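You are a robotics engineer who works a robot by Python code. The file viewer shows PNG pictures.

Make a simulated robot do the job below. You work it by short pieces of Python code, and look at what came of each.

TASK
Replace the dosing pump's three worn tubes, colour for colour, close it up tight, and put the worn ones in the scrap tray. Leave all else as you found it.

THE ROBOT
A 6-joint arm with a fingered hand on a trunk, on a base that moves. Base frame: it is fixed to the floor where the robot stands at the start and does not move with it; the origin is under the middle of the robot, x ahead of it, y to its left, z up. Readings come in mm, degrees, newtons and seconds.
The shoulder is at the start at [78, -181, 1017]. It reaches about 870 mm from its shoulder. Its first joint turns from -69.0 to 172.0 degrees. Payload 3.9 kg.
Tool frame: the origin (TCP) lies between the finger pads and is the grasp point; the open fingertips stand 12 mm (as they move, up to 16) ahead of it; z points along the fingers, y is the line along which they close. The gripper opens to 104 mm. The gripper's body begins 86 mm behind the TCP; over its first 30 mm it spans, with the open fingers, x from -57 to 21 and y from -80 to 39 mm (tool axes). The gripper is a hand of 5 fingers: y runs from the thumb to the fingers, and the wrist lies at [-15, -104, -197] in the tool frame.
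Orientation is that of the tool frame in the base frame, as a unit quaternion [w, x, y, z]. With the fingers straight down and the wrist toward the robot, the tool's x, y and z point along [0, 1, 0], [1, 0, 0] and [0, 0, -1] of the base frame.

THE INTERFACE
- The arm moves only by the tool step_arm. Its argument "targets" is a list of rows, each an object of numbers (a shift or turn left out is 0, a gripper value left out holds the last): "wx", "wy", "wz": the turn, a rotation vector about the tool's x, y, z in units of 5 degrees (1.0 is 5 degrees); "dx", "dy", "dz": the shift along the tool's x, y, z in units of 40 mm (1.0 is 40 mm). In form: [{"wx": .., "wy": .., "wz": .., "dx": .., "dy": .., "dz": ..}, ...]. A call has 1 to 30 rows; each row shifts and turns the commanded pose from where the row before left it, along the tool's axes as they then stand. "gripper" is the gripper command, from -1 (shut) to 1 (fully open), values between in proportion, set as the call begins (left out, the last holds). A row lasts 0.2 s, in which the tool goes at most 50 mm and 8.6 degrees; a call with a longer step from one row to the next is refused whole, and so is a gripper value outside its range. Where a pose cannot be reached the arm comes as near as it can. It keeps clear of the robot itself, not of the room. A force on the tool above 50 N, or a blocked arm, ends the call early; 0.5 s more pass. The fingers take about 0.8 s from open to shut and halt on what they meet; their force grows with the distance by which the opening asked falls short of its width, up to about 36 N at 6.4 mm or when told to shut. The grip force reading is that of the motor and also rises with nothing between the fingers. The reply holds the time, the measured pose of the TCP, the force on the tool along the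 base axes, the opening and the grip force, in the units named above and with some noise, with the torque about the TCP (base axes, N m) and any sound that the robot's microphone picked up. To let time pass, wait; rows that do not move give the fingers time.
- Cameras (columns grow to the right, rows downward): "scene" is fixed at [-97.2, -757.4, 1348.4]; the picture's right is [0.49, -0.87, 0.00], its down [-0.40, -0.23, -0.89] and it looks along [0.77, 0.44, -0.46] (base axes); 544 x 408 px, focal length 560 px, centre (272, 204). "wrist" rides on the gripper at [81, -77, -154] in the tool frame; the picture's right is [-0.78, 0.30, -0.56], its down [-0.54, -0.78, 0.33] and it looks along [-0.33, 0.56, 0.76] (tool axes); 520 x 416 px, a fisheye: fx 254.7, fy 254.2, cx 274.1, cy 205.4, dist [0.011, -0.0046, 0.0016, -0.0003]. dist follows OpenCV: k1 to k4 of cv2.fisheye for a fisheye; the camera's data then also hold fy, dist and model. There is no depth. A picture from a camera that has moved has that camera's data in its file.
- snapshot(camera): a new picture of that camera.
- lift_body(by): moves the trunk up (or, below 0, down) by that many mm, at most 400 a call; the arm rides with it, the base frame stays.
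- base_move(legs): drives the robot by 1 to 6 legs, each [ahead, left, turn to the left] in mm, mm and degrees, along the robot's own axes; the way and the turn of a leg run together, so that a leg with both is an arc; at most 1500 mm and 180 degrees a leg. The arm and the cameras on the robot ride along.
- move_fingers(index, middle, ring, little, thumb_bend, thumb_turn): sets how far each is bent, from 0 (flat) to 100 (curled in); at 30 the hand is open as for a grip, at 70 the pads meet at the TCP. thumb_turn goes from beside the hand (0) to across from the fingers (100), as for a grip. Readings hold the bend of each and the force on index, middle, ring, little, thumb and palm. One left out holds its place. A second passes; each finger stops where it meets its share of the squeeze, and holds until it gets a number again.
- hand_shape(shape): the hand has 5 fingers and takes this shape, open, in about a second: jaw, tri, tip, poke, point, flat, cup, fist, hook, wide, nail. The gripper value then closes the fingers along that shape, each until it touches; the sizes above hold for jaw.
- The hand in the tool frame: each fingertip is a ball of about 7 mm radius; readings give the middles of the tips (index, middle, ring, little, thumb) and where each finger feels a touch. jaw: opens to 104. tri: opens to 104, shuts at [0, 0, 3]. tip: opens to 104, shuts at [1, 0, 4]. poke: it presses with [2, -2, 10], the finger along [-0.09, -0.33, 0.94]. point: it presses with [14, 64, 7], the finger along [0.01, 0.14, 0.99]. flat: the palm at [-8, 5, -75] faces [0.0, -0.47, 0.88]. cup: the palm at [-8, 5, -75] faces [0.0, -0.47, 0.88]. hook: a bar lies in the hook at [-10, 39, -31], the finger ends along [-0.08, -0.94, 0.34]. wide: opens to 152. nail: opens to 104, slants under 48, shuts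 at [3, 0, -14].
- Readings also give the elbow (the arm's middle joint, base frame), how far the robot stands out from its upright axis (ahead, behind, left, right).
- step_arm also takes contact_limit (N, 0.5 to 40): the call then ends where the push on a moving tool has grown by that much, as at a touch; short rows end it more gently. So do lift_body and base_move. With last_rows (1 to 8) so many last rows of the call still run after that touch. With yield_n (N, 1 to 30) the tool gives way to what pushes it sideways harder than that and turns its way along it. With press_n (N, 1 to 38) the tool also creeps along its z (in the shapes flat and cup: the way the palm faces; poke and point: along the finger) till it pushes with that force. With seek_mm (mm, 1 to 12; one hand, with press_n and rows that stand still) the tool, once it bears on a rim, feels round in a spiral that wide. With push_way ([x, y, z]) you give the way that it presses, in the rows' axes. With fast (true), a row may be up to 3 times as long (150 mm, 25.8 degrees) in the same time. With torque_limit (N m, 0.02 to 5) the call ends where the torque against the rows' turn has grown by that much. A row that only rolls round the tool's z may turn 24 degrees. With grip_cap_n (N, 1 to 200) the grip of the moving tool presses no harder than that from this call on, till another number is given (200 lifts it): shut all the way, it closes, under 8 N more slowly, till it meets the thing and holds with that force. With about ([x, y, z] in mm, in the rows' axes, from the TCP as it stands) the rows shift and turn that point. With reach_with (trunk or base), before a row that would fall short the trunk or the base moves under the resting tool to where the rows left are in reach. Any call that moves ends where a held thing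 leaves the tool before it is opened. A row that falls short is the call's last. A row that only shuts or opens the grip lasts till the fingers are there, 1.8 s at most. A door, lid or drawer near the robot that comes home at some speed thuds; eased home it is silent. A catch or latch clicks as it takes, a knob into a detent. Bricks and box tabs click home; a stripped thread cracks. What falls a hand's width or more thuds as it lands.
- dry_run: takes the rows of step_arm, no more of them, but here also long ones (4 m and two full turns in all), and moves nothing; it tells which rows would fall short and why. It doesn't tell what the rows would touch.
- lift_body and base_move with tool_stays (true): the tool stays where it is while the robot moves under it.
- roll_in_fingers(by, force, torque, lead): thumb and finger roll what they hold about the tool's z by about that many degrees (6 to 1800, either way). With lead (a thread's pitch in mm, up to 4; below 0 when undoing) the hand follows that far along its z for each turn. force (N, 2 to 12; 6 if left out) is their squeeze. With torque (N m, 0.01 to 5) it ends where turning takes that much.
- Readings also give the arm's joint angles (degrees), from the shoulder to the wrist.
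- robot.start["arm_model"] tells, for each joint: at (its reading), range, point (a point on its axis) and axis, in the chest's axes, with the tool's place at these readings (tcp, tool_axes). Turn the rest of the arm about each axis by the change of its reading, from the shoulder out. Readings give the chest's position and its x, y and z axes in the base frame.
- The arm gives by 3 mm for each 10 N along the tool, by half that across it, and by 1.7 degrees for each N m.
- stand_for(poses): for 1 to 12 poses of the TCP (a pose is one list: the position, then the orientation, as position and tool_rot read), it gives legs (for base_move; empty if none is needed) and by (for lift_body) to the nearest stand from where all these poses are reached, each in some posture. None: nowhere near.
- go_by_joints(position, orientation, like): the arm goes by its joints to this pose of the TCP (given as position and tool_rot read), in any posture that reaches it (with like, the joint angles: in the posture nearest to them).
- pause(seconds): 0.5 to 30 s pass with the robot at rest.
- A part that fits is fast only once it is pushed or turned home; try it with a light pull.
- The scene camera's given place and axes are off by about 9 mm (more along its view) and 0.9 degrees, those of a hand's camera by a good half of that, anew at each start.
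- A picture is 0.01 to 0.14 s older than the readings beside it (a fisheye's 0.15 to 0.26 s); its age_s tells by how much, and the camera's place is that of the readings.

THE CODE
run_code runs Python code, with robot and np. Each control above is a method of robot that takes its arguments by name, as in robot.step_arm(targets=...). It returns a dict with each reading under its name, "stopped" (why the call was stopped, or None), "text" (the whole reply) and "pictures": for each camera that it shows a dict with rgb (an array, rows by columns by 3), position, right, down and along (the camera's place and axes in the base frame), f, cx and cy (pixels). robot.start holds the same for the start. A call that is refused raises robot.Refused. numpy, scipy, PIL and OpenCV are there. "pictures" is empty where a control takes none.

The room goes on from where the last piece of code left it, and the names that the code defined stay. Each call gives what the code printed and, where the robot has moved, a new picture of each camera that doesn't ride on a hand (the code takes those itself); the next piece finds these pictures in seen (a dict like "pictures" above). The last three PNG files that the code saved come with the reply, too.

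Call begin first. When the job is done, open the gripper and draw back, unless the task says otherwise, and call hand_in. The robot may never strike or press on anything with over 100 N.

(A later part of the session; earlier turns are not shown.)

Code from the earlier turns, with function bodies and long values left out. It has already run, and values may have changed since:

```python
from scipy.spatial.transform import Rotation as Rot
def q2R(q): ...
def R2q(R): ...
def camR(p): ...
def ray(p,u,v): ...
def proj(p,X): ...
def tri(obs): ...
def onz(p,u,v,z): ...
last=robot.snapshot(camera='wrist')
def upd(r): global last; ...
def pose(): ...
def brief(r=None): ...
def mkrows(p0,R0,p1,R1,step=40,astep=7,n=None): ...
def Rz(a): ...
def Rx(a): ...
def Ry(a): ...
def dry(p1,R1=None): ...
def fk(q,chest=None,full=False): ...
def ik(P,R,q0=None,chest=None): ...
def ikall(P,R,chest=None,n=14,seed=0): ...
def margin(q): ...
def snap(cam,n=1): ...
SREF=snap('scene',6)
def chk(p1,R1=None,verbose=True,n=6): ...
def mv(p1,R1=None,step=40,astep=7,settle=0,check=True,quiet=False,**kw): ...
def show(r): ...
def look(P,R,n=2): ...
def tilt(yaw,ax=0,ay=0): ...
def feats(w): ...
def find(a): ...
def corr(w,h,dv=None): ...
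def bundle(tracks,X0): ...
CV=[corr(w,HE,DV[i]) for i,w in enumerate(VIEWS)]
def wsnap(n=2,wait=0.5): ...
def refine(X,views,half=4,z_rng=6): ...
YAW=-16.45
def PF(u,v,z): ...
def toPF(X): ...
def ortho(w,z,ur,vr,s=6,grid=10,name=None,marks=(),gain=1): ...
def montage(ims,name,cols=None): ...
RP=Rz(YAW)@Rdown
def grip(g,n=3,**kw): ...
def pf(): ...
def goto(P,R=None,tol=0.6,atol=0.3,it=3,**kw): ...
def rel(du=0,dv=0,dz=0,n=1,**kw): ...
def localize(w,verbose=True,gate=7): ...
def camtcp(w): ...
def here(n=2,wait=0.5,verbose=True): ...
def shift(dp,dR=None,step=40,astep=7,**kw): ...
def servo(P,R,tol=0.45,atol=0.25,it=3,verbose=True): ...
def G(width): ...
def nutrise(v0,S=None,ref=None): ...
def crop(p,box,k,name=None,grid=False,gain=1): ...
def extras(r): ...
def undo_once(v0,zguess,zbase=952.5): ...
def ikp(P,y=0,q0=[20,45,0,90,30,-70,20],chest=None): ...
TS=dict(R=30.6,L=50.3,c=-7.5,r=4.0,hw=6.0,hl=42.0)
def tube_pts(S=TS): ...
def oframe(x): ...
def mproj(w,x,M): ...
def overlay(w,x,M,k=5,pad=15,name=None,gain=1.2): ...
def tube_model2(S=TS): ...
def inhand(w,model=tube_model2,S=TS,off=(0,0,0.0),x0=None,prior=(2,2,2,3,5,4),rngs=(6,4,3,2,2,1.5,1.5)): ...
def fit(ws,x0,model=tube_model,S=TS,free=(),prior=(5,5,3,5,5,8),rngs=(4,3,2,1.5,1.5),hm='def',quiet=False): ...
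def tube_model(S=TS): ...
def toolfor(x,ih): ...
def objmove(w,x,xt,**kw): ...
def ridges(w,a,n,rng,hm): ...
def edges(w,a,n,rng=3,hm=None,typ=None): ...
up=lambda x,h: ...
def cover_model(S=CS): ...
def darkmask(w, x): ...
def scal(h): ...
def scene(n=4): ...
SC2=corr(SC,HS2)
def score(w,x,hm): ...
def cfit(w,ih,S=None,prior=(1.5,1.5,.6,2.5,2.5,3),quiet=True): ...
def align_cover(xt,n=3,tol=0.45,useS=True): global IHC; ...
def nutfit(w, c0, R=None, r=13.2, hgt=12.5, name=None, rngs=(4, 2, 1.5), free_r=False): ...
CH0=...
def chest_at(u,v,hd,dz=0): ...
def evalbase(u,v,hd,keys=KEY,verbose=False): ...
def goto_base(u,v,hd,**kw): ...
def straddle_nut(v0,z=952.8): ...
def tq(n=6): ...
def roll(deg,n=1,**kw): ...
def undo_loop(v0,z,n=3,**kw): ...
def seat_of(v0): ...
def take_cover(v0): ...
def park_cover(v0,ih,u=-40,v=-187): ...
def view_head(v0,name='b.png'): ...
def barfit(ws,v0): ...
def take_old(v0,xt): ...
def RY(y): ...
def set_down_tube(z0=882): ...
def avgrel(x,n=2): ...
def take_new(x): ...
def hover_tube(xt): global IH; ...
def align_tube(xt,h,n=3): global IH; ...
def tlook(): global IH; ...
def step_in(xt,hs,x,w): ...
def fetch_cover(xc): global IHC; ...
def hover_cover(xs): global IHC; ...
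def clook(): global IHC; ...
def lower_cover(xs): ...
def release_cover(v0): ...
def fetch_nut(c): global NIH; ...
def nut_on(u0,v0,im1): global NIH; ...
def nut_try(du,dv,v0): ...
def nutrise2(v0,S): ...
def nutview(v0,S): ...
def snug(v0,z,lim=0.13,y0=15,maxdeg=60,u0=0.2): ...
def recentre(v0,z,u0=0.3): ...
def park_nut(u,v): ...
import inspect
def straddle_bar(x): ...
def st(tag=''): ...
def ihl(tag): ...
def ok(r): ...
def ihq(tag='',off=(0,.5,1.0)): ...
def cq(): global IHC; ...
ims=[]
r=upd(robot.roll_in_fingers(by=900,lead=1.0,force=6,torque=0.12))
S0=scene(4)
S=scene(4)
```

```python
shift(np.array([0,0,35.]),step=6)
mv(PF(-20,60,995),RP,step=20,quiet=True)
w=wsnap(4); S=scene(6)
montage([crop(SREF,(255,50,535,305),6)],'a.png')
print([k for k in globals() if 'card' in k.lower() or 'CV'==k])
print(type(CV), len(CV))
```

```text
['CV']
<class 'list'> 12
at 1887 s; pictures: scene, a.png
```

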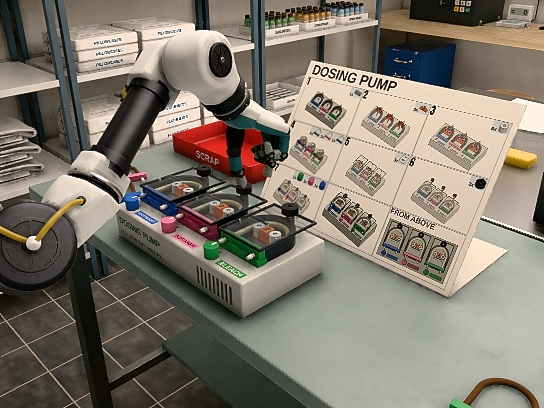

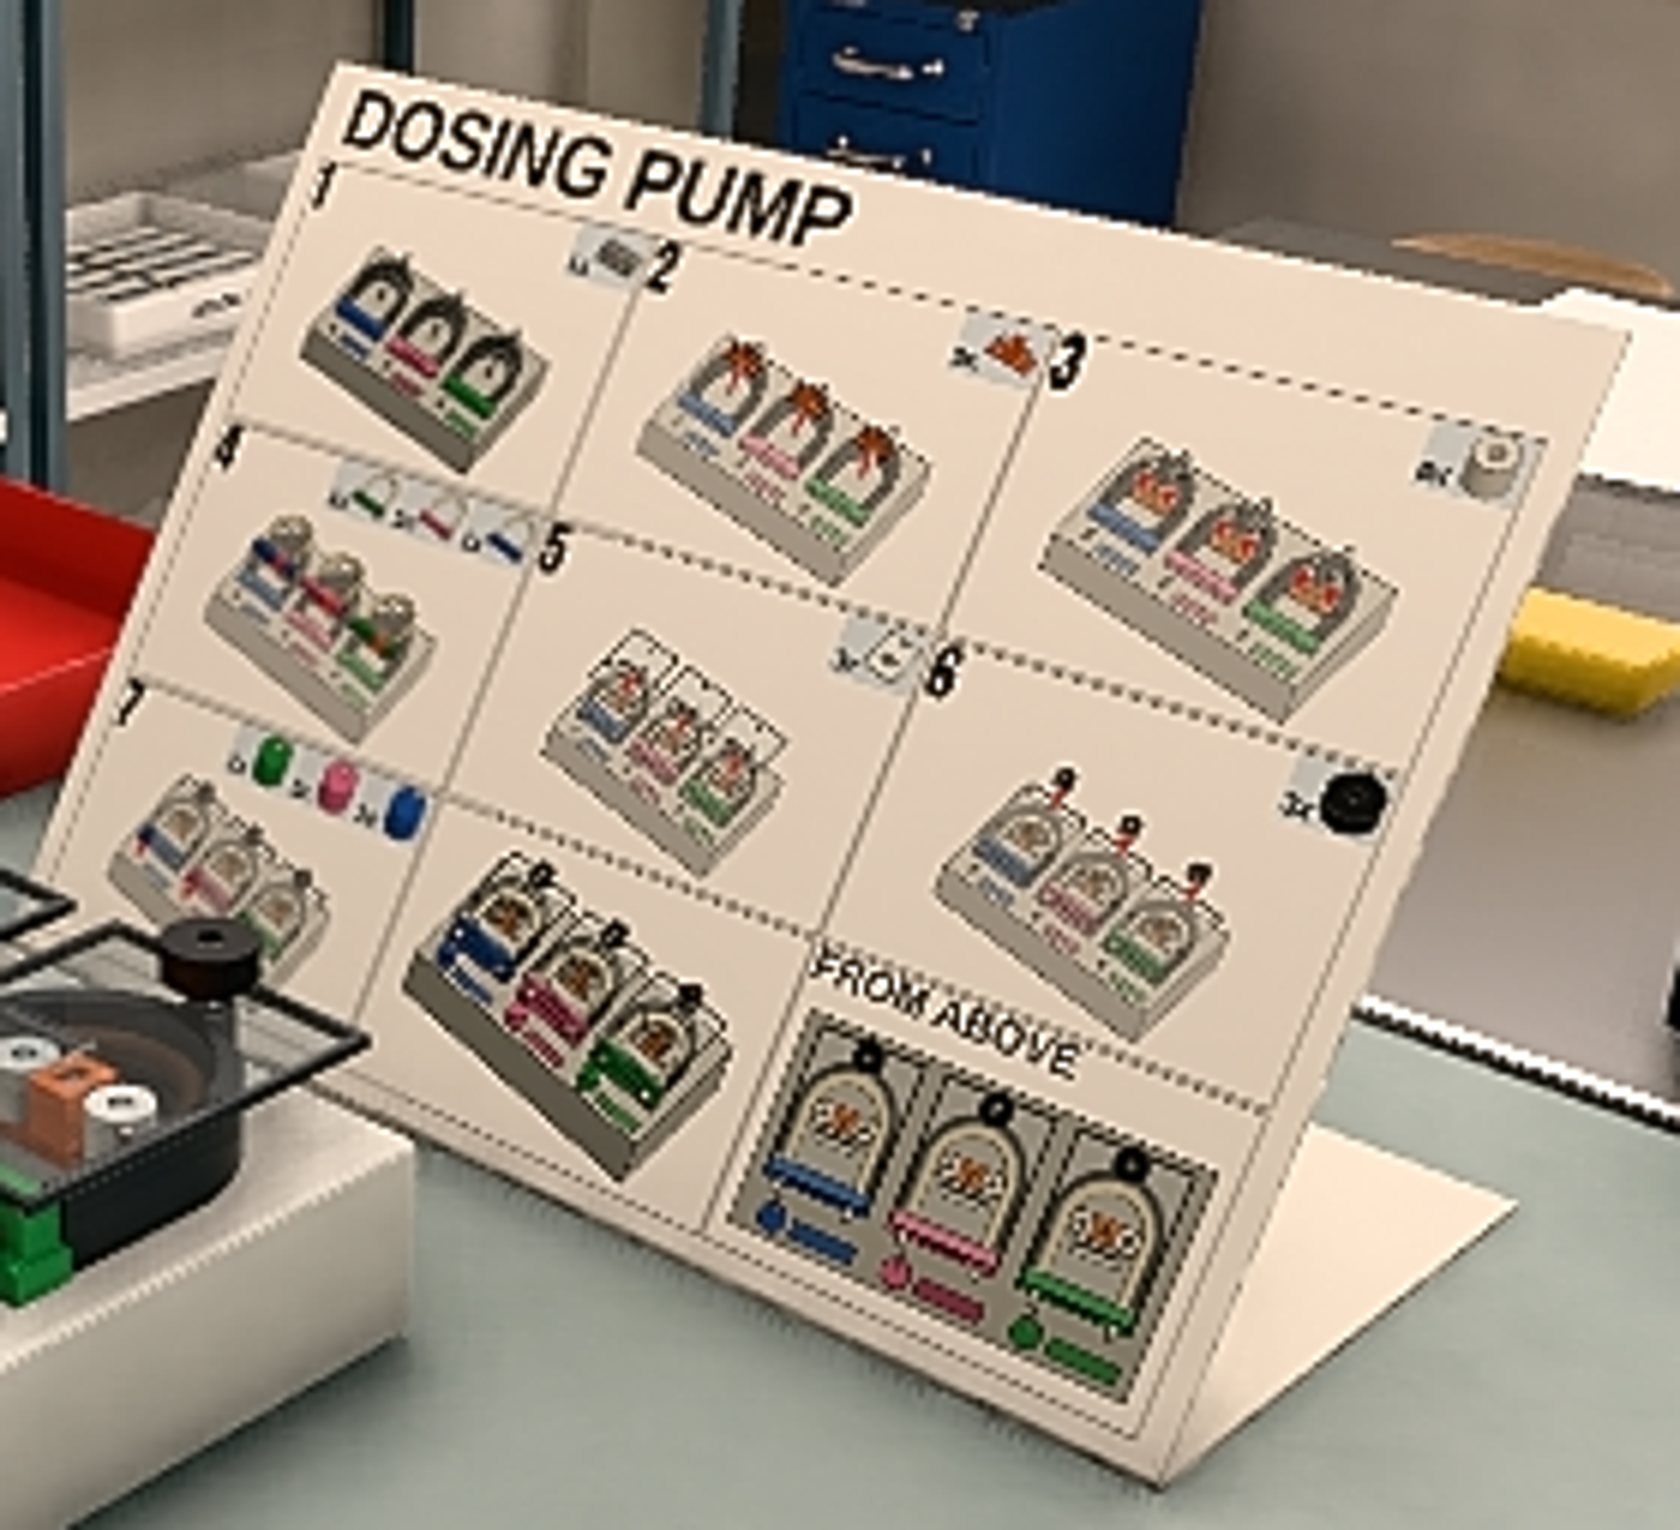

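```python
K2=[((-80,400,862),70),((-80,400,935),70),((-20,478,862),73),((-20,478,935),73),((210,335,865),0),((210,335,940),0),((210,500,865),0),((210,500,940),0),((210,417,865),0),((215,335,865),35),((215,480,865),35),((245,310,865),90),((245,430,865),90)]
for u in (-630,-600,-580):
  for v,hd in ((371,12),(450,12),(520,12),(560,0),(480,25),(420,30)):
    print(u,v,hd,evalbase(u,v,hd,K2))
print(CH0)
```

```text
-630 371 12 [15, 11, 10, 9, -71, -54, -112, -96, -88, -86, -112, -173, -183]
-630 450 12 [20, 10, 18, 18, -62, -46, -89, -73, -71, -82, -95, -174, -175]
-630 520 12 [21, 13, 24, 15, -60, -44, -73, -57, -62, -85, -86, -181, -173]
-630 560 0 [17, 8, 18, 16, -94, -78, -101, -84, -93, -120, -116, -215, -204]
-630 480 25 [33, 28, 27, 18, -27, -11, -46, -30, -32, -51, -56, -147, -142]
-630 420 30 [33, 27, 29, 20, -17, -2, -47, -31, -28, -38, -52, -132, -133]
-600 371 12 [13, 8, 8, 7, -45, -29, -88, -72, -63, -61, -88, -149, -159]
-600 450 12 [17, 7, 17, 14, -36, -20, -64, -48, -46, -57, -70, -150, -150]
-600 520 12 [20, 12, 21, 12, -34, -18, -48, -32, -37, -60, -60, -157, -149]
-600 560 0 [14, 5, 17, 11, -68, -52, -75, -59, -67, -95, -90, -191, -180]
-600 480 25 [32, 25, 26, 17, -1, 36, -21, -5, -7, -26, -31, -124, -118]
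-600 420 30 [30, 22, 27, 18, 28, 43, -23, -7, -3, -14, -28, -109, -109]
-580 371 12 [11, 6, 6, 5, -28, -12, -73, -57, -46, -44, -71, -133, -143]
-580 450 12 [16, 6, 16, 12, -19, -3, -47, -31, -29, -40, -53, -134, -134]
-580 520 12 [20, 12, 19, 10, -17, -1, -31, -15, -20, -43, -44, -141, -133]
-580 560 0 [13, 4, 17, 9, -51, -35, -58, -42, -50, -78, -73, -176, -164]
-580 480 25 [27, 20, 25, 16, 37, 44, -5, 27, 30, -10, -14, -108, -102]
-580 420 30 [26, 18, 26, 17, 42, 44, -7, 26, 32, 26, -11, -93, -93]
(array([ -20.5,   -5.6, 1254.3]), array([[ 1.  ,  0.  ,  0.03],
       [ 0.  ,  1.  , -0.  ],
       [-0.03,  0.  ,  1.  ]]))
at 1887 s; pictures: none, as the robot has not moved
```

```python
def RT(y,t=0): return Rz(YAW+y)@Ry(-t)@Rz(-YAW-y)@RY(y)
def evalb(u,v,hd,dz,keys):
    ch=chest_at(u,v,hd,dz);out=[]
    for P,y,t in keys:
        q,e=ik(PF(*P),RT(y,t),[35,20,0,60,20,-70,-y*.8],ch); m=margin(q) if e<1 else -e
        if q[1]>72: m=min(m,80-q[1])
        out.append((round(m),round(q[3])))
    return out
K3=[((-80,400,862),70,0),((-80,400,935),70,0),((-20,478,862),73,0),((-20,478,935),73,0),((210,335,865),0,0),((210,500,865),0,0),((210,335,865),0,8),((210,500,865),0,8)]
for u,v,hd in ((-615,480,22),(-600,480,22),(-615,520,18),(-600,520,18)):
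  for dz in (0,-60,-120):
    print(u,v,hd,dz,evalb(u,v,hd,dz,K3))
def q4(R):
    x,y,z,w_=Rot.from_matrix(R).as_quat(); return [w_,x,y,z]
poses=[list(map(float,np.r_[PF(*P),q4(RT(y,t))])) for P,y,t in K3[:6]]
r=robot.stand_for(poses=poses); print(r['text'] if isinstance(r,dict) and 'text' in r else r)
```

```text
-615 480 22 0 [(29, 106), (22, 113), (25, 87), (16, 94), (-21, 11), (-41, 7), (-4, 11), (-25, 6)]
-615 480 22 -60 [(23, 112), (17, 117), (17, 93), (9, 97), (-8, 11), (-28, 8), (32, 34), (-10, 6)]
-615 480 22 -120 [(18, 116), (11, 119), (10, 97), (2, 99), (12, 14), (-19, 8), (40, 43), (8, 10)]
-600 480 22 0 [(29, 110), (23, 117), (24, 91), (15, 98), (-9, 11), (-29, 7), (29, 31), (-13, 6)]
-600 480 22 -60 [(24, 116), (18, 121), (16, 97), (8, 101), (24, 26), (-15, 8), (39, 45), (16, 18)]
-600 480 22 -120 [(19, 120), (13, 122), (9, 101), (1, 103), (35, 37), (-7, 8), (40, 52), (24, 32)]
-615 520 18 0 [(27, 103), (21, 110), (24, 84), (15, 91), (-32, 11), (-44, 8), (-14, 11), (-28, 6)]
-615 520 18 -60 [(22, 109), (16, 114), (16, 90), (8, 95), (-18, 11), (-31, 8), (16, 18), (-12, 7)]
-615 520 18 -120 [(17, 113), (10, 115), (9, 94), (1, 96), (-10, 11), (-22, 8), (32, 34), (-2, 7)]
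-600 520 18 0 [(28, 107), (22, 114), (23, 89), (14, 96), (-19, 11), (-32, 8), (-1, 11), (-15, 6)]
-600 520 18 -60 [(23, 113), (17, 117), (15, 95), (7, 99), (-6, 11), (-18, 8), (35, 37), (10, 12)]
-600 520 18 -120 [(18, 117), (12, 119), (8, 99), (0, 101), (21, 23), (-10, 8), (39, 45), (23, 30)]
legs: [[150.0, 150.0, 0.0]]
by: -200.0
at 1887 s; pictures: scene
```

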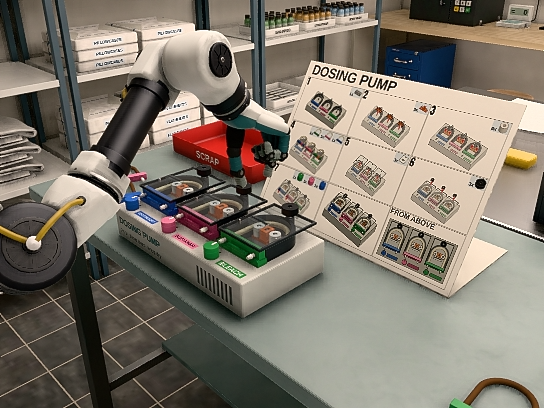

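```python
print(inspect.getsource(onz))
upd(robot.hand_shape(shape='tri')); grip(G(22),3,grip_cap_n=7)
mv(PF(-40,250,1000),RY(20),step=25,quiet=True)
mv(PF(-70,400,1000),RY(60),step=25,quiet=True)
w=wsnap(3); WL=w
montage([crop(w,(0,0,520,416),3)],'a.png')
for z in (0,150,200,250,300):
    print(z,[toPF(onz(SC2,p,z)).round(0) for p in ((163,338),(230,400),(200,328))])
```

```text
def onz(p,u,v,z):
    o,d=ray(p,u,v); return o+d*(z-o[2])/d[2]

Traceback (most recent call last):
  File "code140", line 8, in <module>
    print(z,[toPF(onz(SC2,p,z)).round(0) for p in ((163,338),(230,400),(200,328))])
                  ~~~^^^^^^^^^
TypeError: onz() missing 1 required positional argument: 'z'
at 1895 s; pictures: scene, a.png
```

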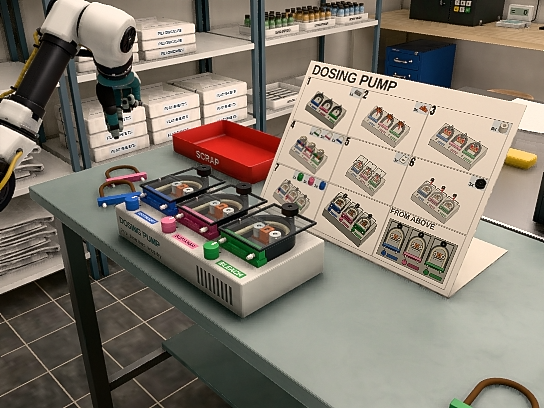

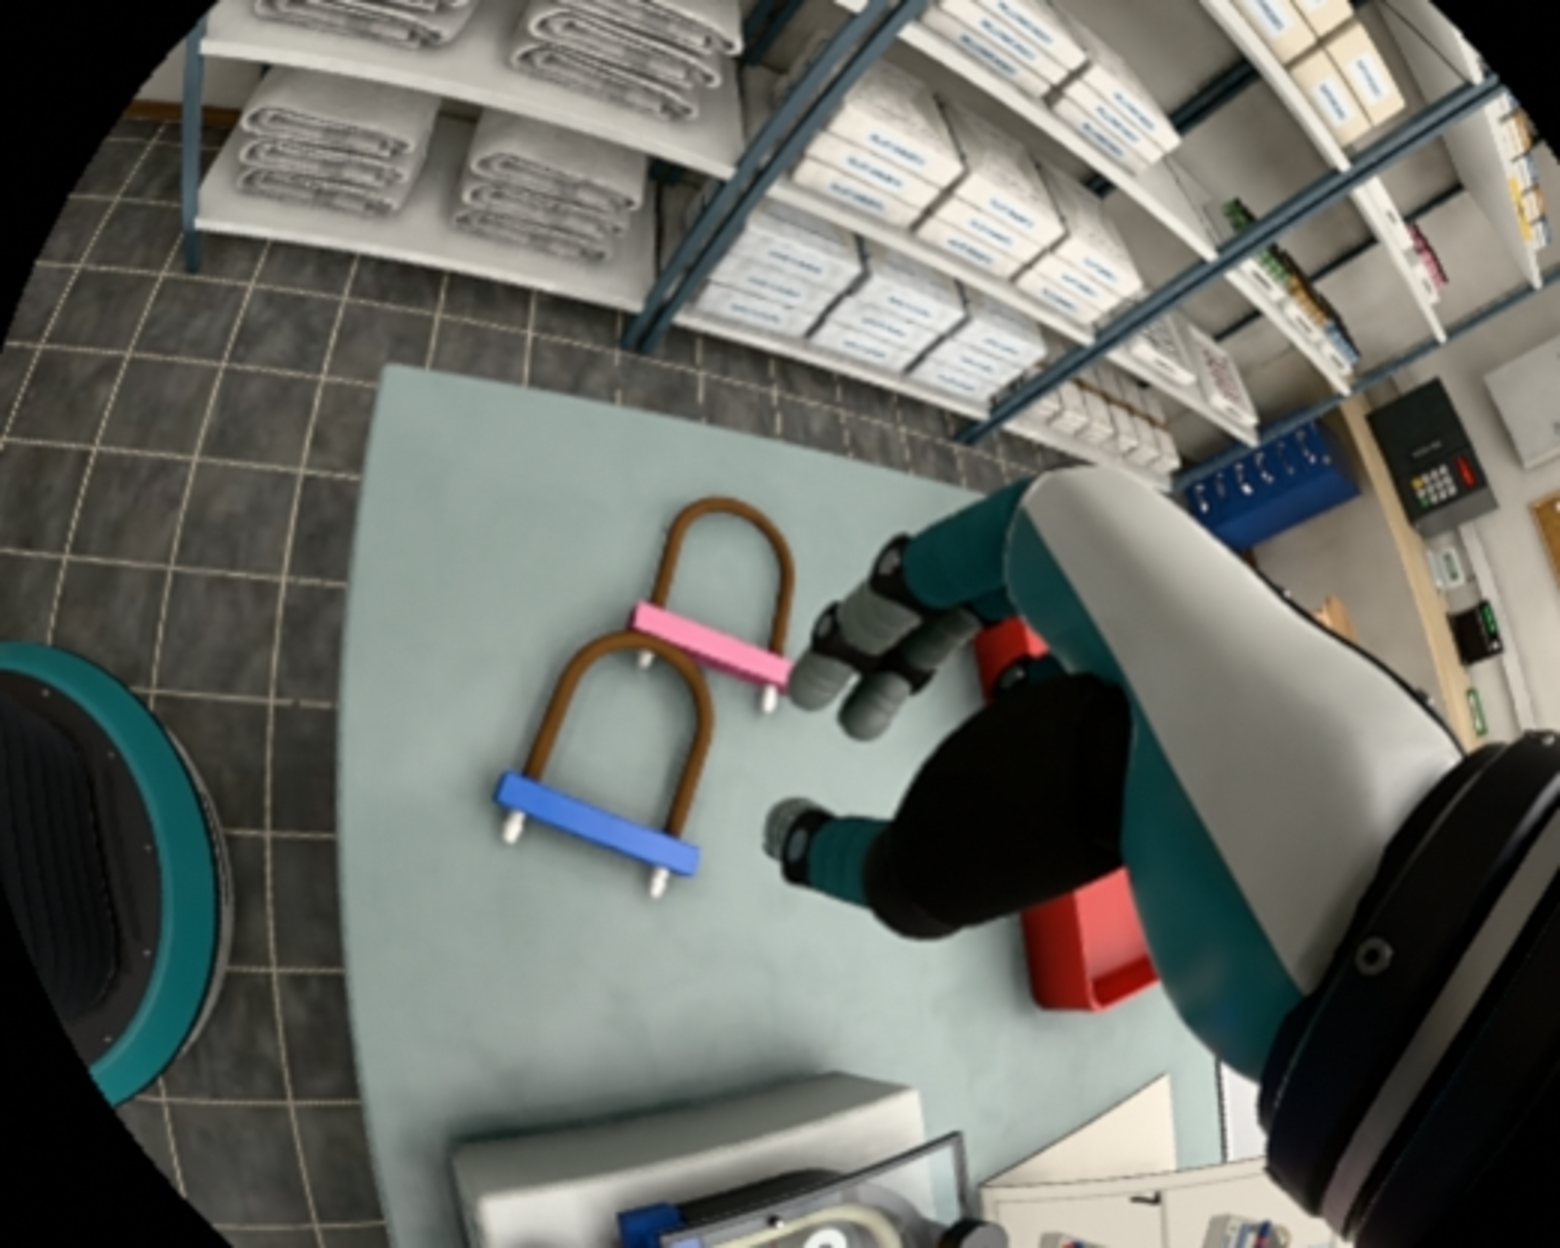

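```python
print('shelf feet',toPF(onz(WL,192/3,270/3,0)).round(0),toPF(onz(WL,635/3,350/3,0)).round(0))
for z in (100,200,300):
    print('base rim',z,[toPF(onz(WL,a/3,b/3,z)).round(0) for a,b in ((228,890),(110,1100),(160,720),(30,645))])
for z in (0,150,250):
    print('lower shelf',z,[toPF(onz(SC2,*p,z)).round(0) for p in ((163,338),(230,400),(200,328))])
print('blue',[toPF(onz(WL,a/3,b/3,864)).round(0) for a,b in ((505,783),(695,858))],'pink',[toPF(onz(WL,a/3,b/3,864)).round(0) for a,b in ((637,612),(793,672))])
montage([ortho(WL,860,(-150,60),(360,580),4.5,grid=20)],'a.png')
```

```text
shelf feet [-614. 1427.    0.] [ 308. 1421.    0.]
base rim 100 [array([-347.,  383.,  100.]), array([-542.,  108.,  100.]), array([-447.,  593.,  100.]), array([-662.,  675.,  100.])]
base rim 200 [array([-330.,  382.,  200.]), array([-508.,  133.,  200.]), array([-421.,  572.,  200.]), array([-616.,  647.,  200.])]
base rim 300 [array([-314.,  381.,  300.]), array([-473.,  158.,  300.]), array([-395.,  551.,  300.]), array([-569.,  618.,  300.])]
lower shelf 0 [array([266., 912.,   0.]), array([249., 510.,   0.]), array([398., 863.,   0.])]
lower shelf 150 [array([174., 750., 150.]), array([159., 392., 150.]), array([291., 706., 150.])]
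lower shelf 250 [array([113., 641., 250.]), array([ 99., 313., 250.]), array([220., 601., 250.])]
blue [array([-118.,  416.,  864.]), array([-42., 384., 864.])] pink [array([-59., 489., 864.]), array([ 17., 466., 864.])]
at 1895 s; pictures: a.png
```

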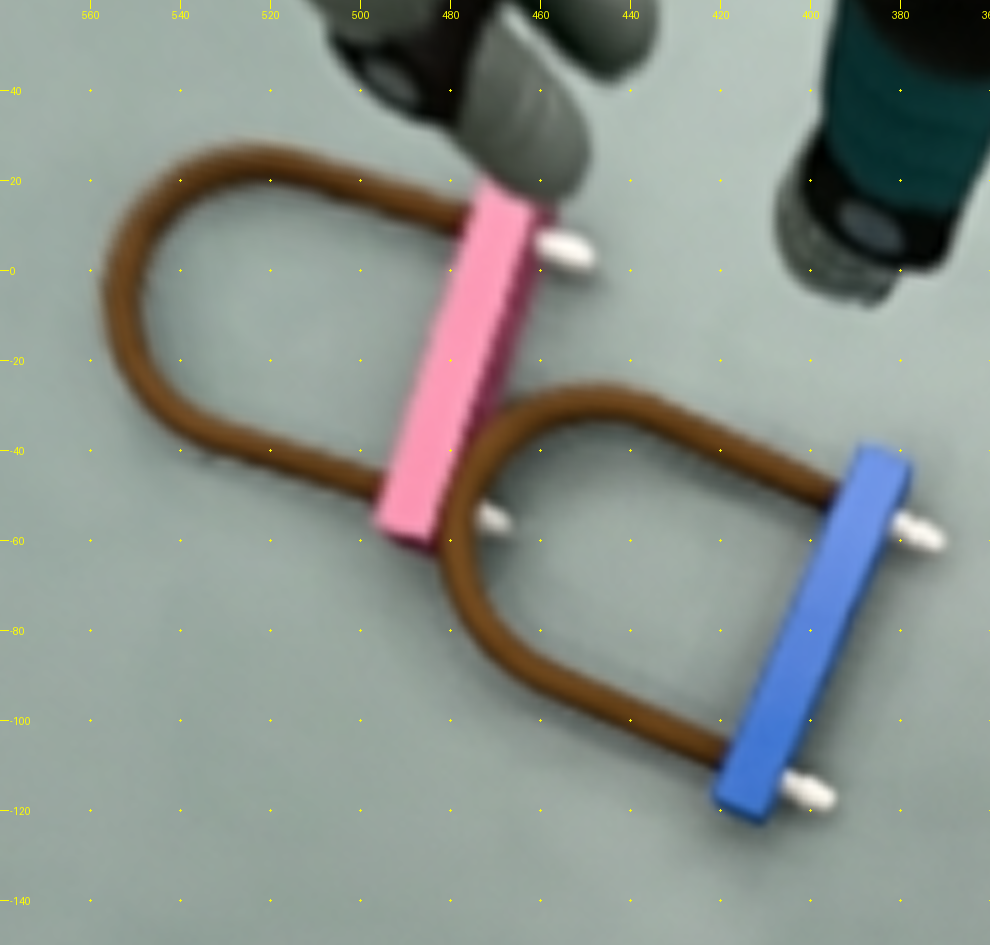

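```python
K3=[((-80,400,862),67,0),((-80,400,935),67,0),((-20,478,862),73,0),((-20,478,935),73,0),((210,335,865),0,0),((210,420,865),0,0),((210,505,865),0,0),((210,505,935),0,0),((50,420,950),30,0)]
for u,v,hd in ((-565,480,24),(-550,480,24),(-550,480,30),(-550,520,24),(-535,480,28)):
  for dz in (0,-50):
    print(u,v,hd,dz,evalb(u,v,hd,dz,K3))
```

```text
-565 480 24 0 [(24, 120), (17, 127), (24, 102), (14, 109), (41, 47), (33, 40), (19, 21), (25, 39), (23, 105)]
-565 480 24 -50 [(19, 125), (13, 131), (17, 107), (8, 112), (42, 55), (33, 49), (25, 35), (25, 44), (16, 108)]
-550 480 24 0 [(21, 123), (14, 130), (23, 105), (14, 112), (42, 55), (33, 49), (24, 35), (24, 47), (22, 109)]
-550 480 24 -50 [(16, 128), (10, 134), (17, 110), (8, 115), (43, 61), (33, 56), (24, 45), (25, 51), (15, 111)]
-550 480 30 0 [(18, 126), (-10, 133), (30, 110), (23, 118), (50, 63), (40, 58), (31, 48), (31, 57), (27, 114)]
-550 480 30 -50 [(-2, 131), (-24, 135), (25, 116), (18, 121), (43, 69), (41, 65), (31, 55), (32, 61), (20, 117)]
-550 520 24 0 [(21, 123), (7, 130), (26, 107), (19, 114), (46, 55), (37, 52), (28, 43), (28, 53), (26, 111)]
-550 520 24 -50 [(16, 128), (-10, 132), (21, 112), (14, 117), (46, 62), (38, 59), (28, 51), (29, 57), (19, 114)]
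-535 480 28 0 [(16, 128), (-2, 135), (27, 112), (19, 119), (48, 66), (37, 62), (28, 51), (29, 60), (24, 116)]
-535 480 28 -50 [(10, 134), (-16, 137), (22, 117), (14, 122), (41, 72), (38, 68), (28, 58), (29, 64), (17, 119)]
at 1895 s; pictures: none, as the robot has not moved
```

```python
goto_base(-555,485,23)
print(pf(),last['joint angles'],last['stands out'])
mv(PF(150,400,1000),RY(10),step=25)
w=wsnap(3); WT=w
montage([crop(w,(0,0,520,416),2)],'a.png')
montage([ortho(w,890,(120,380),(240,600),2.6,grid=20),ortho(w,853,(120,380),(240,600),2.6,grid=20)],'b.png')
```

```text
t 1897.6 pos [756.6, 200.0, 1001.0] F [0.5, -0.4, -0.1] T [0.04, 0.03, 0.0] w 21.5 ff [0.1, 0.0, 0.1, 0.1, 0.0, 0.0] stop None
base at [-558.09  486.79    0.  ] 23.25
(array([ -11.76,  616.5 , 1001.  ]), array([ 0.07,  0.1 , 71.07])) [40.4, -10.2, 0.0, 98.4, 17.6, -108.8, -33.6] [615.0, 306.0, 290.0, 285.0]
t 1900.3 pos [850.8, -55.0, 1001.9] F [-0.8, 0.5, 0.3] T [0.0, 0.01, -0.02] w 21.5 ff [0.0, 0.0, 0.1, 0.2, 0.0, 0.0] stop None
at 1901 s; pictures: scene, a.png, b.png
```

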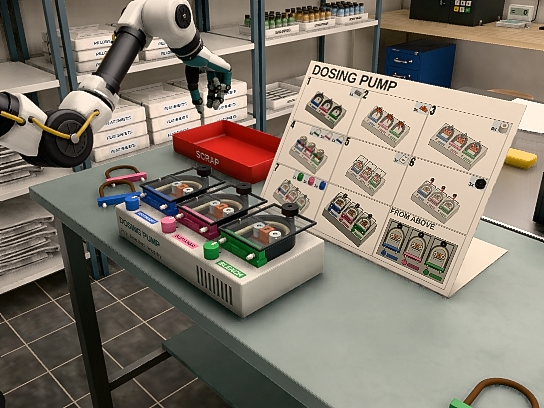

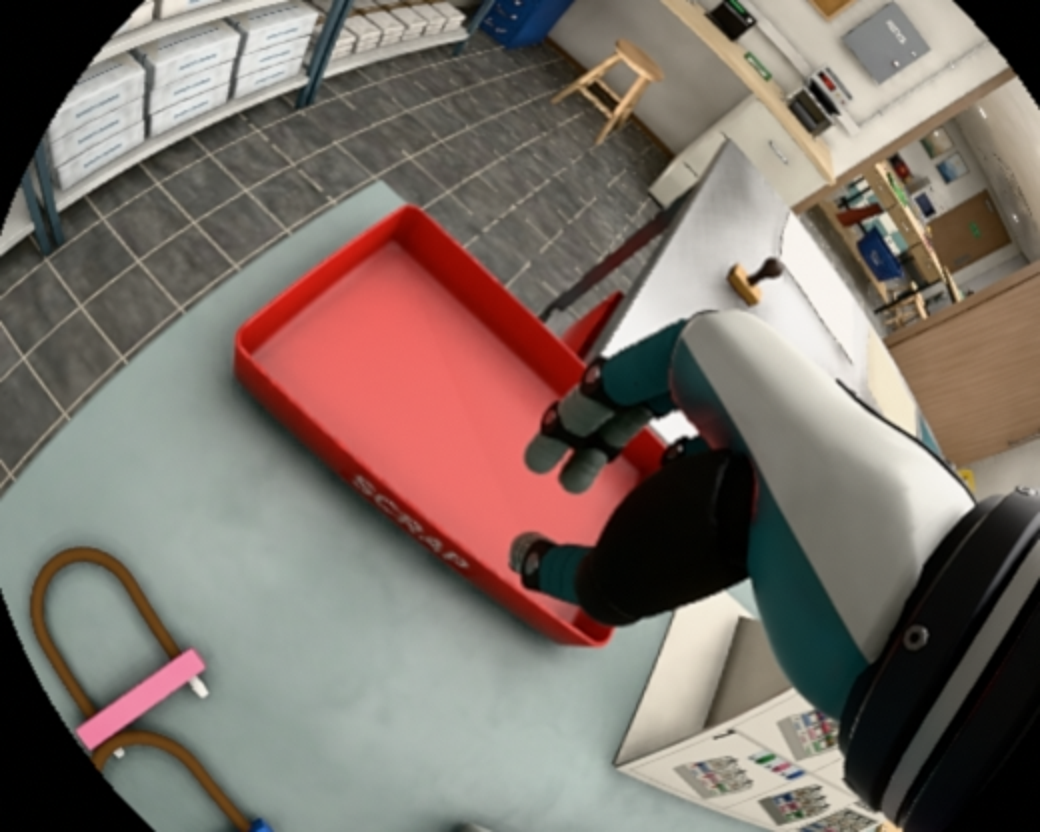

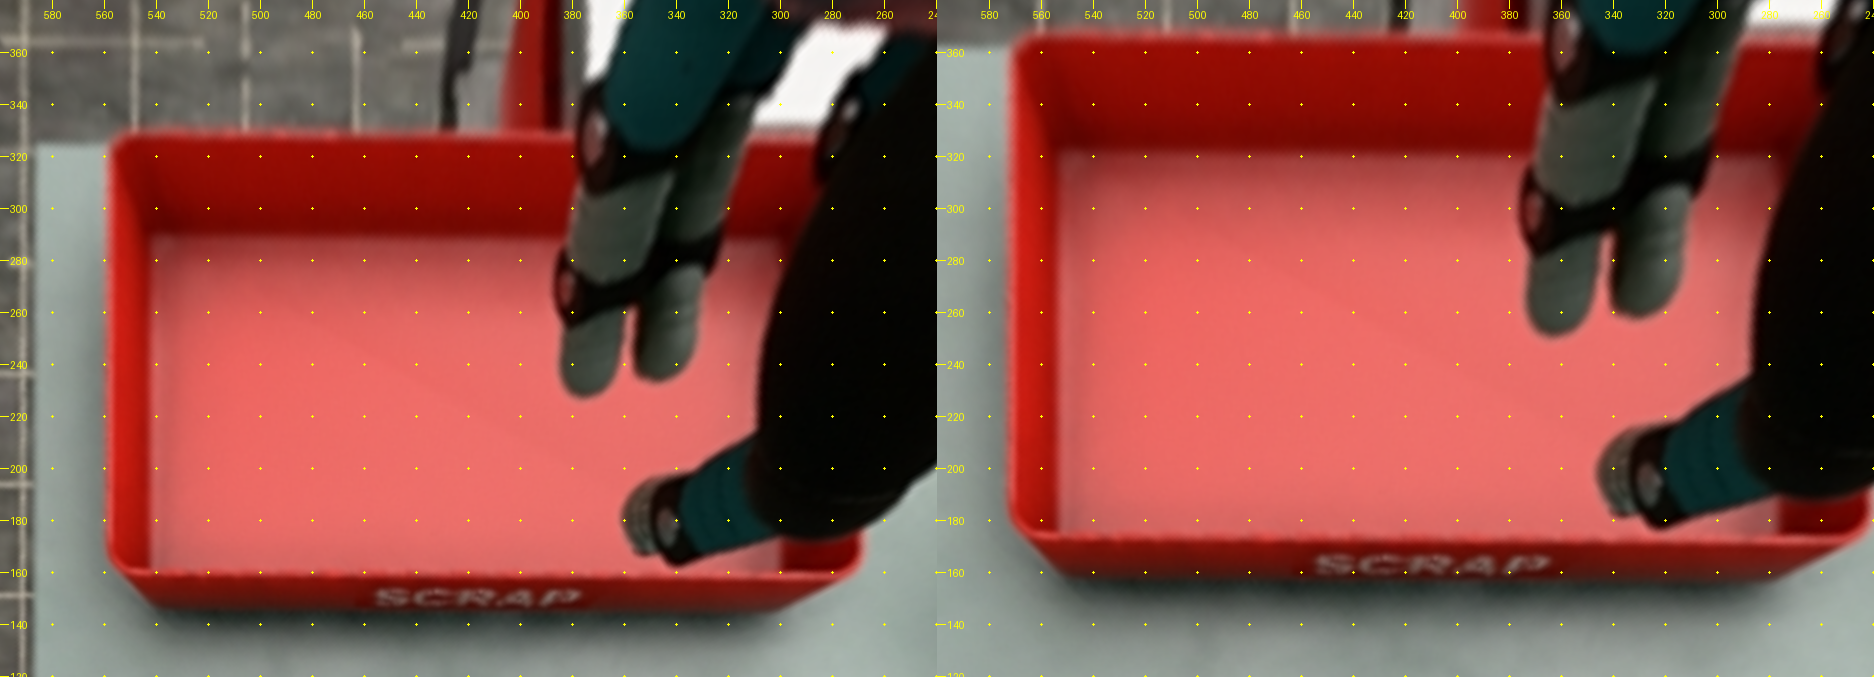

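```python
mv(PF(-60,405,960),RY(60),step=25,quiet=True)
mv(PF(-80,400,900),RY(67),step=12)
w=wsnap(3)
x=fit([w],[-80,400,864.3,0,-4,67.2],prior=(4,4,.3,1,4,4),rngs=(6,4,3,2,1.5))
montage([overlay(w,x,tube_model(),k=6)],'a.png')
```

```text
t 1905.3 pos [629.5, 11.7, 897.9] F [-0.3, -0.3, 0.6] T [0.01, 0.01, -0.01] w 21.5 ff [0.1, 0.0, 0.1, 0.0, 0.1, 0.1] stop None
fit [-81.47 398.78 864.2    1.77  -5.91  65.99] n 84 med px 0.28
at 1906 s; pictures: scene, a.png
```

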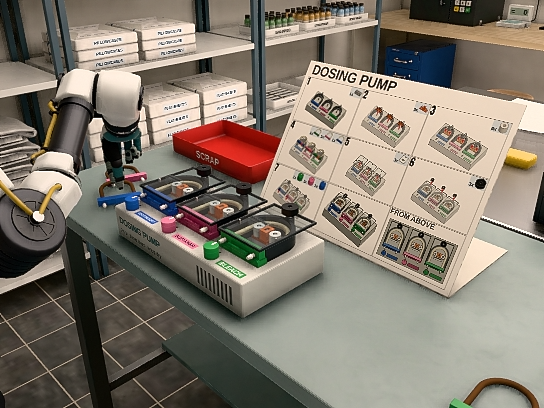

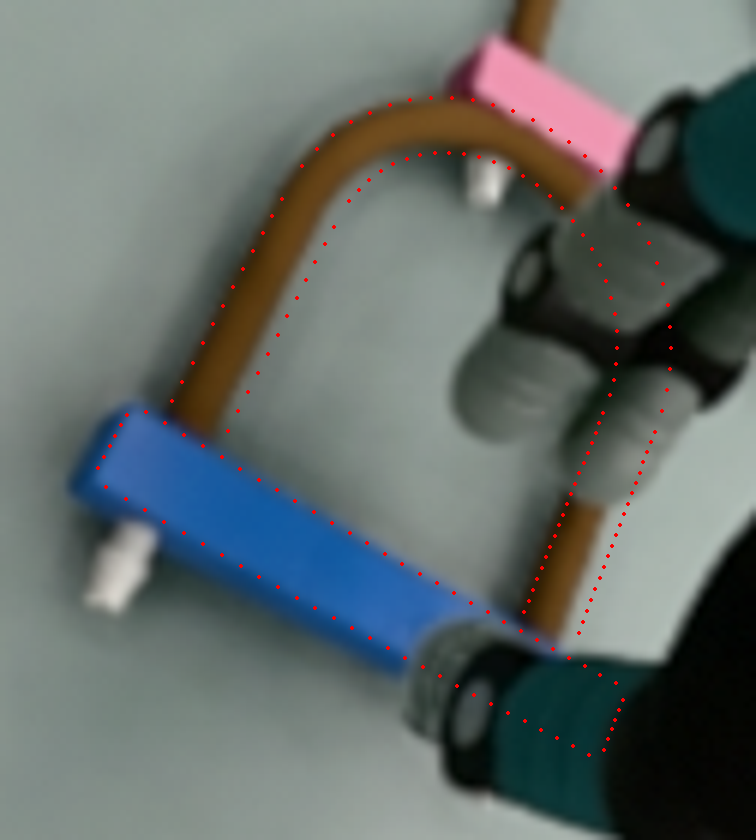

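```python
def bar_model(S=TS):
    a,b,c=tube_model(S); k=c==0; return a[k],b[k],c[k]
def brel(x):
    w=wsnap(2,0.5); x=fit([w],x,bar_model,prior=(3,3,.1,.1,.1,2),rngs=(4,3,2,1.5),quiet=True); P,R=camtcp(w); return w,x,x[:3]-toPF(P),R
def pick_worn(x,t=0):
    global ims
    x=np.array(x,float); grip(G(22),2,grip_cap_n=7)
    w,x,d,R=brel(x); print('bar',x,'rel',d)
    shift(Rz(YAW)@np.array([d[0],d[1],d[2]+18]),RT(x[5],t)@R.T,step=5,contact_limit=3)
    w,x,d,R=brel(x); print('bar',x,'rel',d)
    shift(Rz(YAW)@np.array([d[0],d[1],0]),RT(x[5],t)@R.T)
    r=shift(np.array([0,0,d[2]-4]),step=1.5,contact_limit=2); brief()
    w,x,d,R=brel(x); print('bar',x,'rel',d,last['mean force'])
    if np.hypot(*d[:2])>1.1:
        shift(Rz(YAW)@np.array([d[0],d[1],0.3])); w,x,d,R=brel(x); print('rel',d,last['mean force'])
    ims=[overlay(w,x,bar_model(),k=5,pad=40)]
    assert abs(d[2])<3.5
    grip(-1,1,grip_cap_n=7); grip(-1,4); hold('grip')
    ok(shift(np.array([0,0,12.]),step=2)); hold('lift')
    ok(shift(np.array([0,0,8.]),step=4)); hold('lift')
    montage(ims,'a.png',cols=2)
def hold(tag=''):
    w=wsnap(2); T=last['touch']
    print(tag,'t',last['time'],pf()[0],'w',last['gripper_width'],last['finger forces'],'touch',[None if T[i] is None else T[i][1:] for i in (0,1,4)])
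    ims.append(crop(w,(160,120,380,320),3,gain=1.2)); assert last['finger forces'][4]>2; return w
pick_worn([-81,399,864.2,0.5,-6,66.5],3)
```

```text
bar [-83.25 397.72 864.2    0.5   -6.    64.98] rel [ -4.37  -3.   -34.71]
bar [-83.   398.13 864.2    0.5   -6.    65.05] rel [  0.68   0.64 -19.41]
  >> ["stopped in row 15: the force on the tool changed by as much as was asked; the commanded pose now lies on the row's line, as far along as the tool got"]
t 1912.6 pos [627.3, 11.2, 863.2] F [-0.5, -0.4, 0.9] T [-0.04, 0.02, 0.03] w 21.6 ff [0.0, 0.0, 0.0, 0.0, 1.1, 0.1] stop stopped in row 15: the force on the tool changed by as much as was asked; the commanded pose now lies on the row's line, as far along as the tool got
bar [-82.93 397.95 864.2    0.5   -6.    64.94] rel [-0.86 -0.98  0.99] [-0.05, -0.77, 1.05]
rel [ 0.62 -0.44  0.62] [0.16, 0.0, -0.07]
grip t 1917.6 [-83.38 399.65 864.6 ] w 7.5 [3.9, 3.0, 0.0, 0.1, 6.9, 0.0] touch [[4.6, 4.7], [5.9, 4.1], [-6.2, 3.6]]
lift t 1919.8 [-85.56 397.13 874.7 ] w 7.5 [3.9, 3.1, 0.1, 0.1, 6.8, 0.1] touch [[5.3, 3.9], [6.8, 4.1], [-7.1, 3.6]]
lift t 1921.1 [-85.09 396.95 884.3 ] w 7.2 [3.9, 3.2, 0.1, 0.1, 7.2, 0.0] touch [[5.3, 4.1], [5.8, 4.1], [-7.4, 3.8]]
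at 1921 s; pictures: scene, a.png
```

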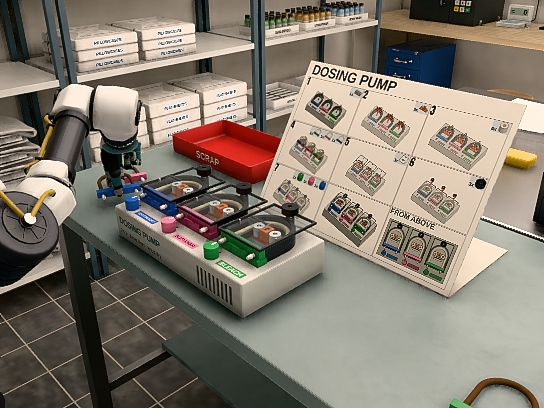

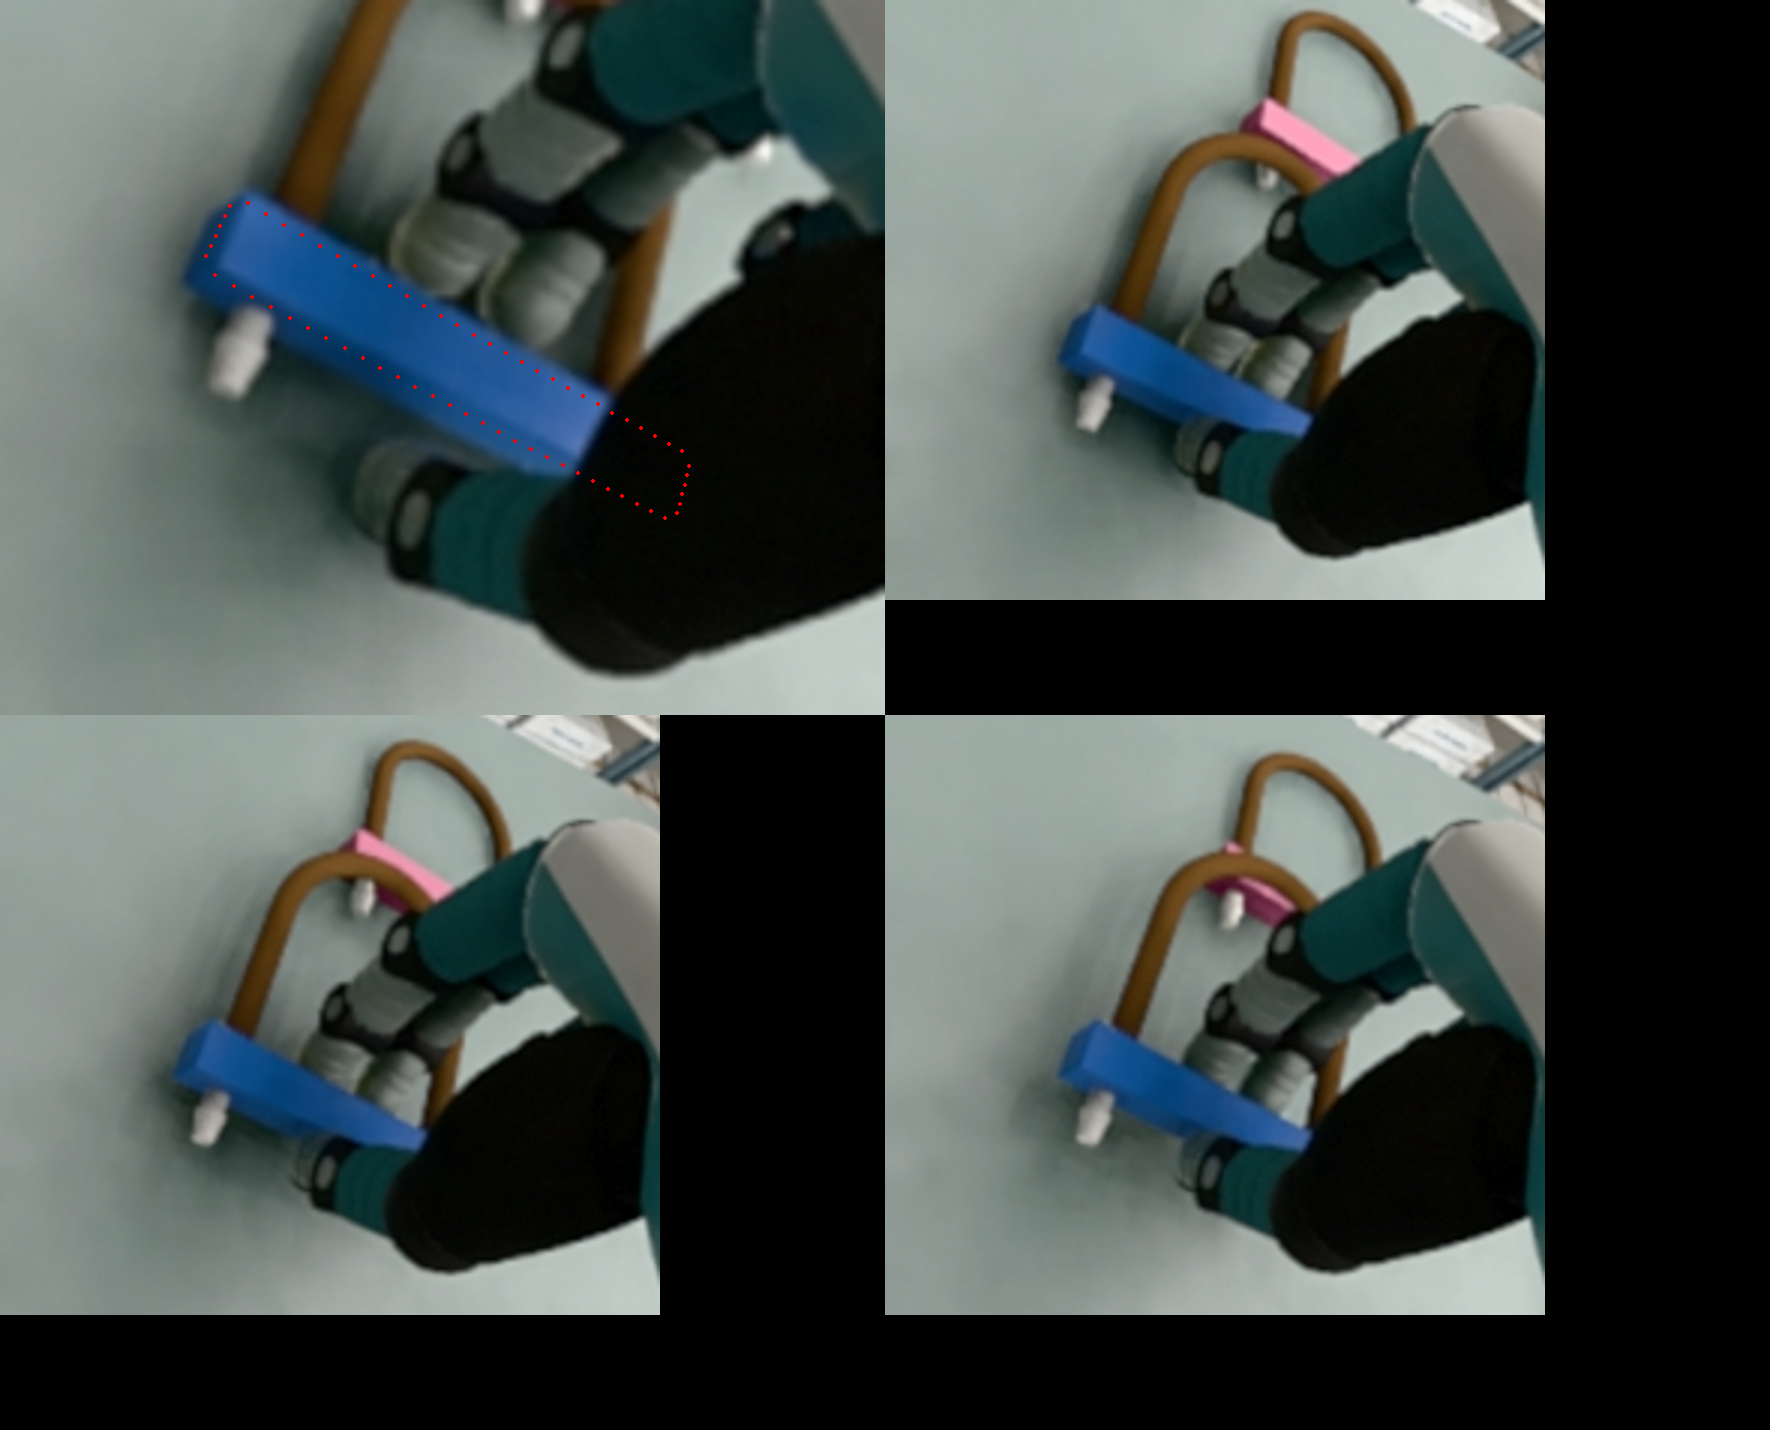

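```python
ims=[]
ok(mv(PF(-70,402,900),RT(62,2),step=8,astep=3,quiet=True))
ok(mv(PF(20,440,903),RT(25,1),step=10,astep=3.5,quiet=True)); hold()
ok(mv(PF(70,480,932),RT(0,0),step=10,astep=3.5,quiet=True)); hold()
ok(mv(PF(220,503,932),RT(0,0),step=12,astep=3.5,quiet=True)); w=hold()
montage(ims,'a.png')
montage([ortho(w,895,(140,350),(400,590),4,grid=20),ortho(w,925,(140,350),(400,590),4,grid=20)],'b.png')
```

```text
t 1925.8 [ 19.64 439.87 903.2 ] w 7.4 [4.6, 2.9, 0.0, 0.1, 7.2, 0.0] touch [[4.1, 4.6], [5.9, 4.3], [-8.0, 3.0]]
 t 1928.4 [ 69.64 481.01 932.8 ] w 7.4 [4.5, 2.7, 0.0, 0.1, 7.3, 0.1] touch [[4.3, 3.4], [6.5, 3.9], [-7.2, 3.2]]
 t 1932.1 [222.99 502.31 930.1 ] w 7.5 [4.5, 2.7, 0.0, 0.0, 7.2, 0.0] touch [[3.7, 3.5], [5.8, 4.0], [-7.9, 3.1]]
at 1932 s; pictures: scene, a.png, b.png
```

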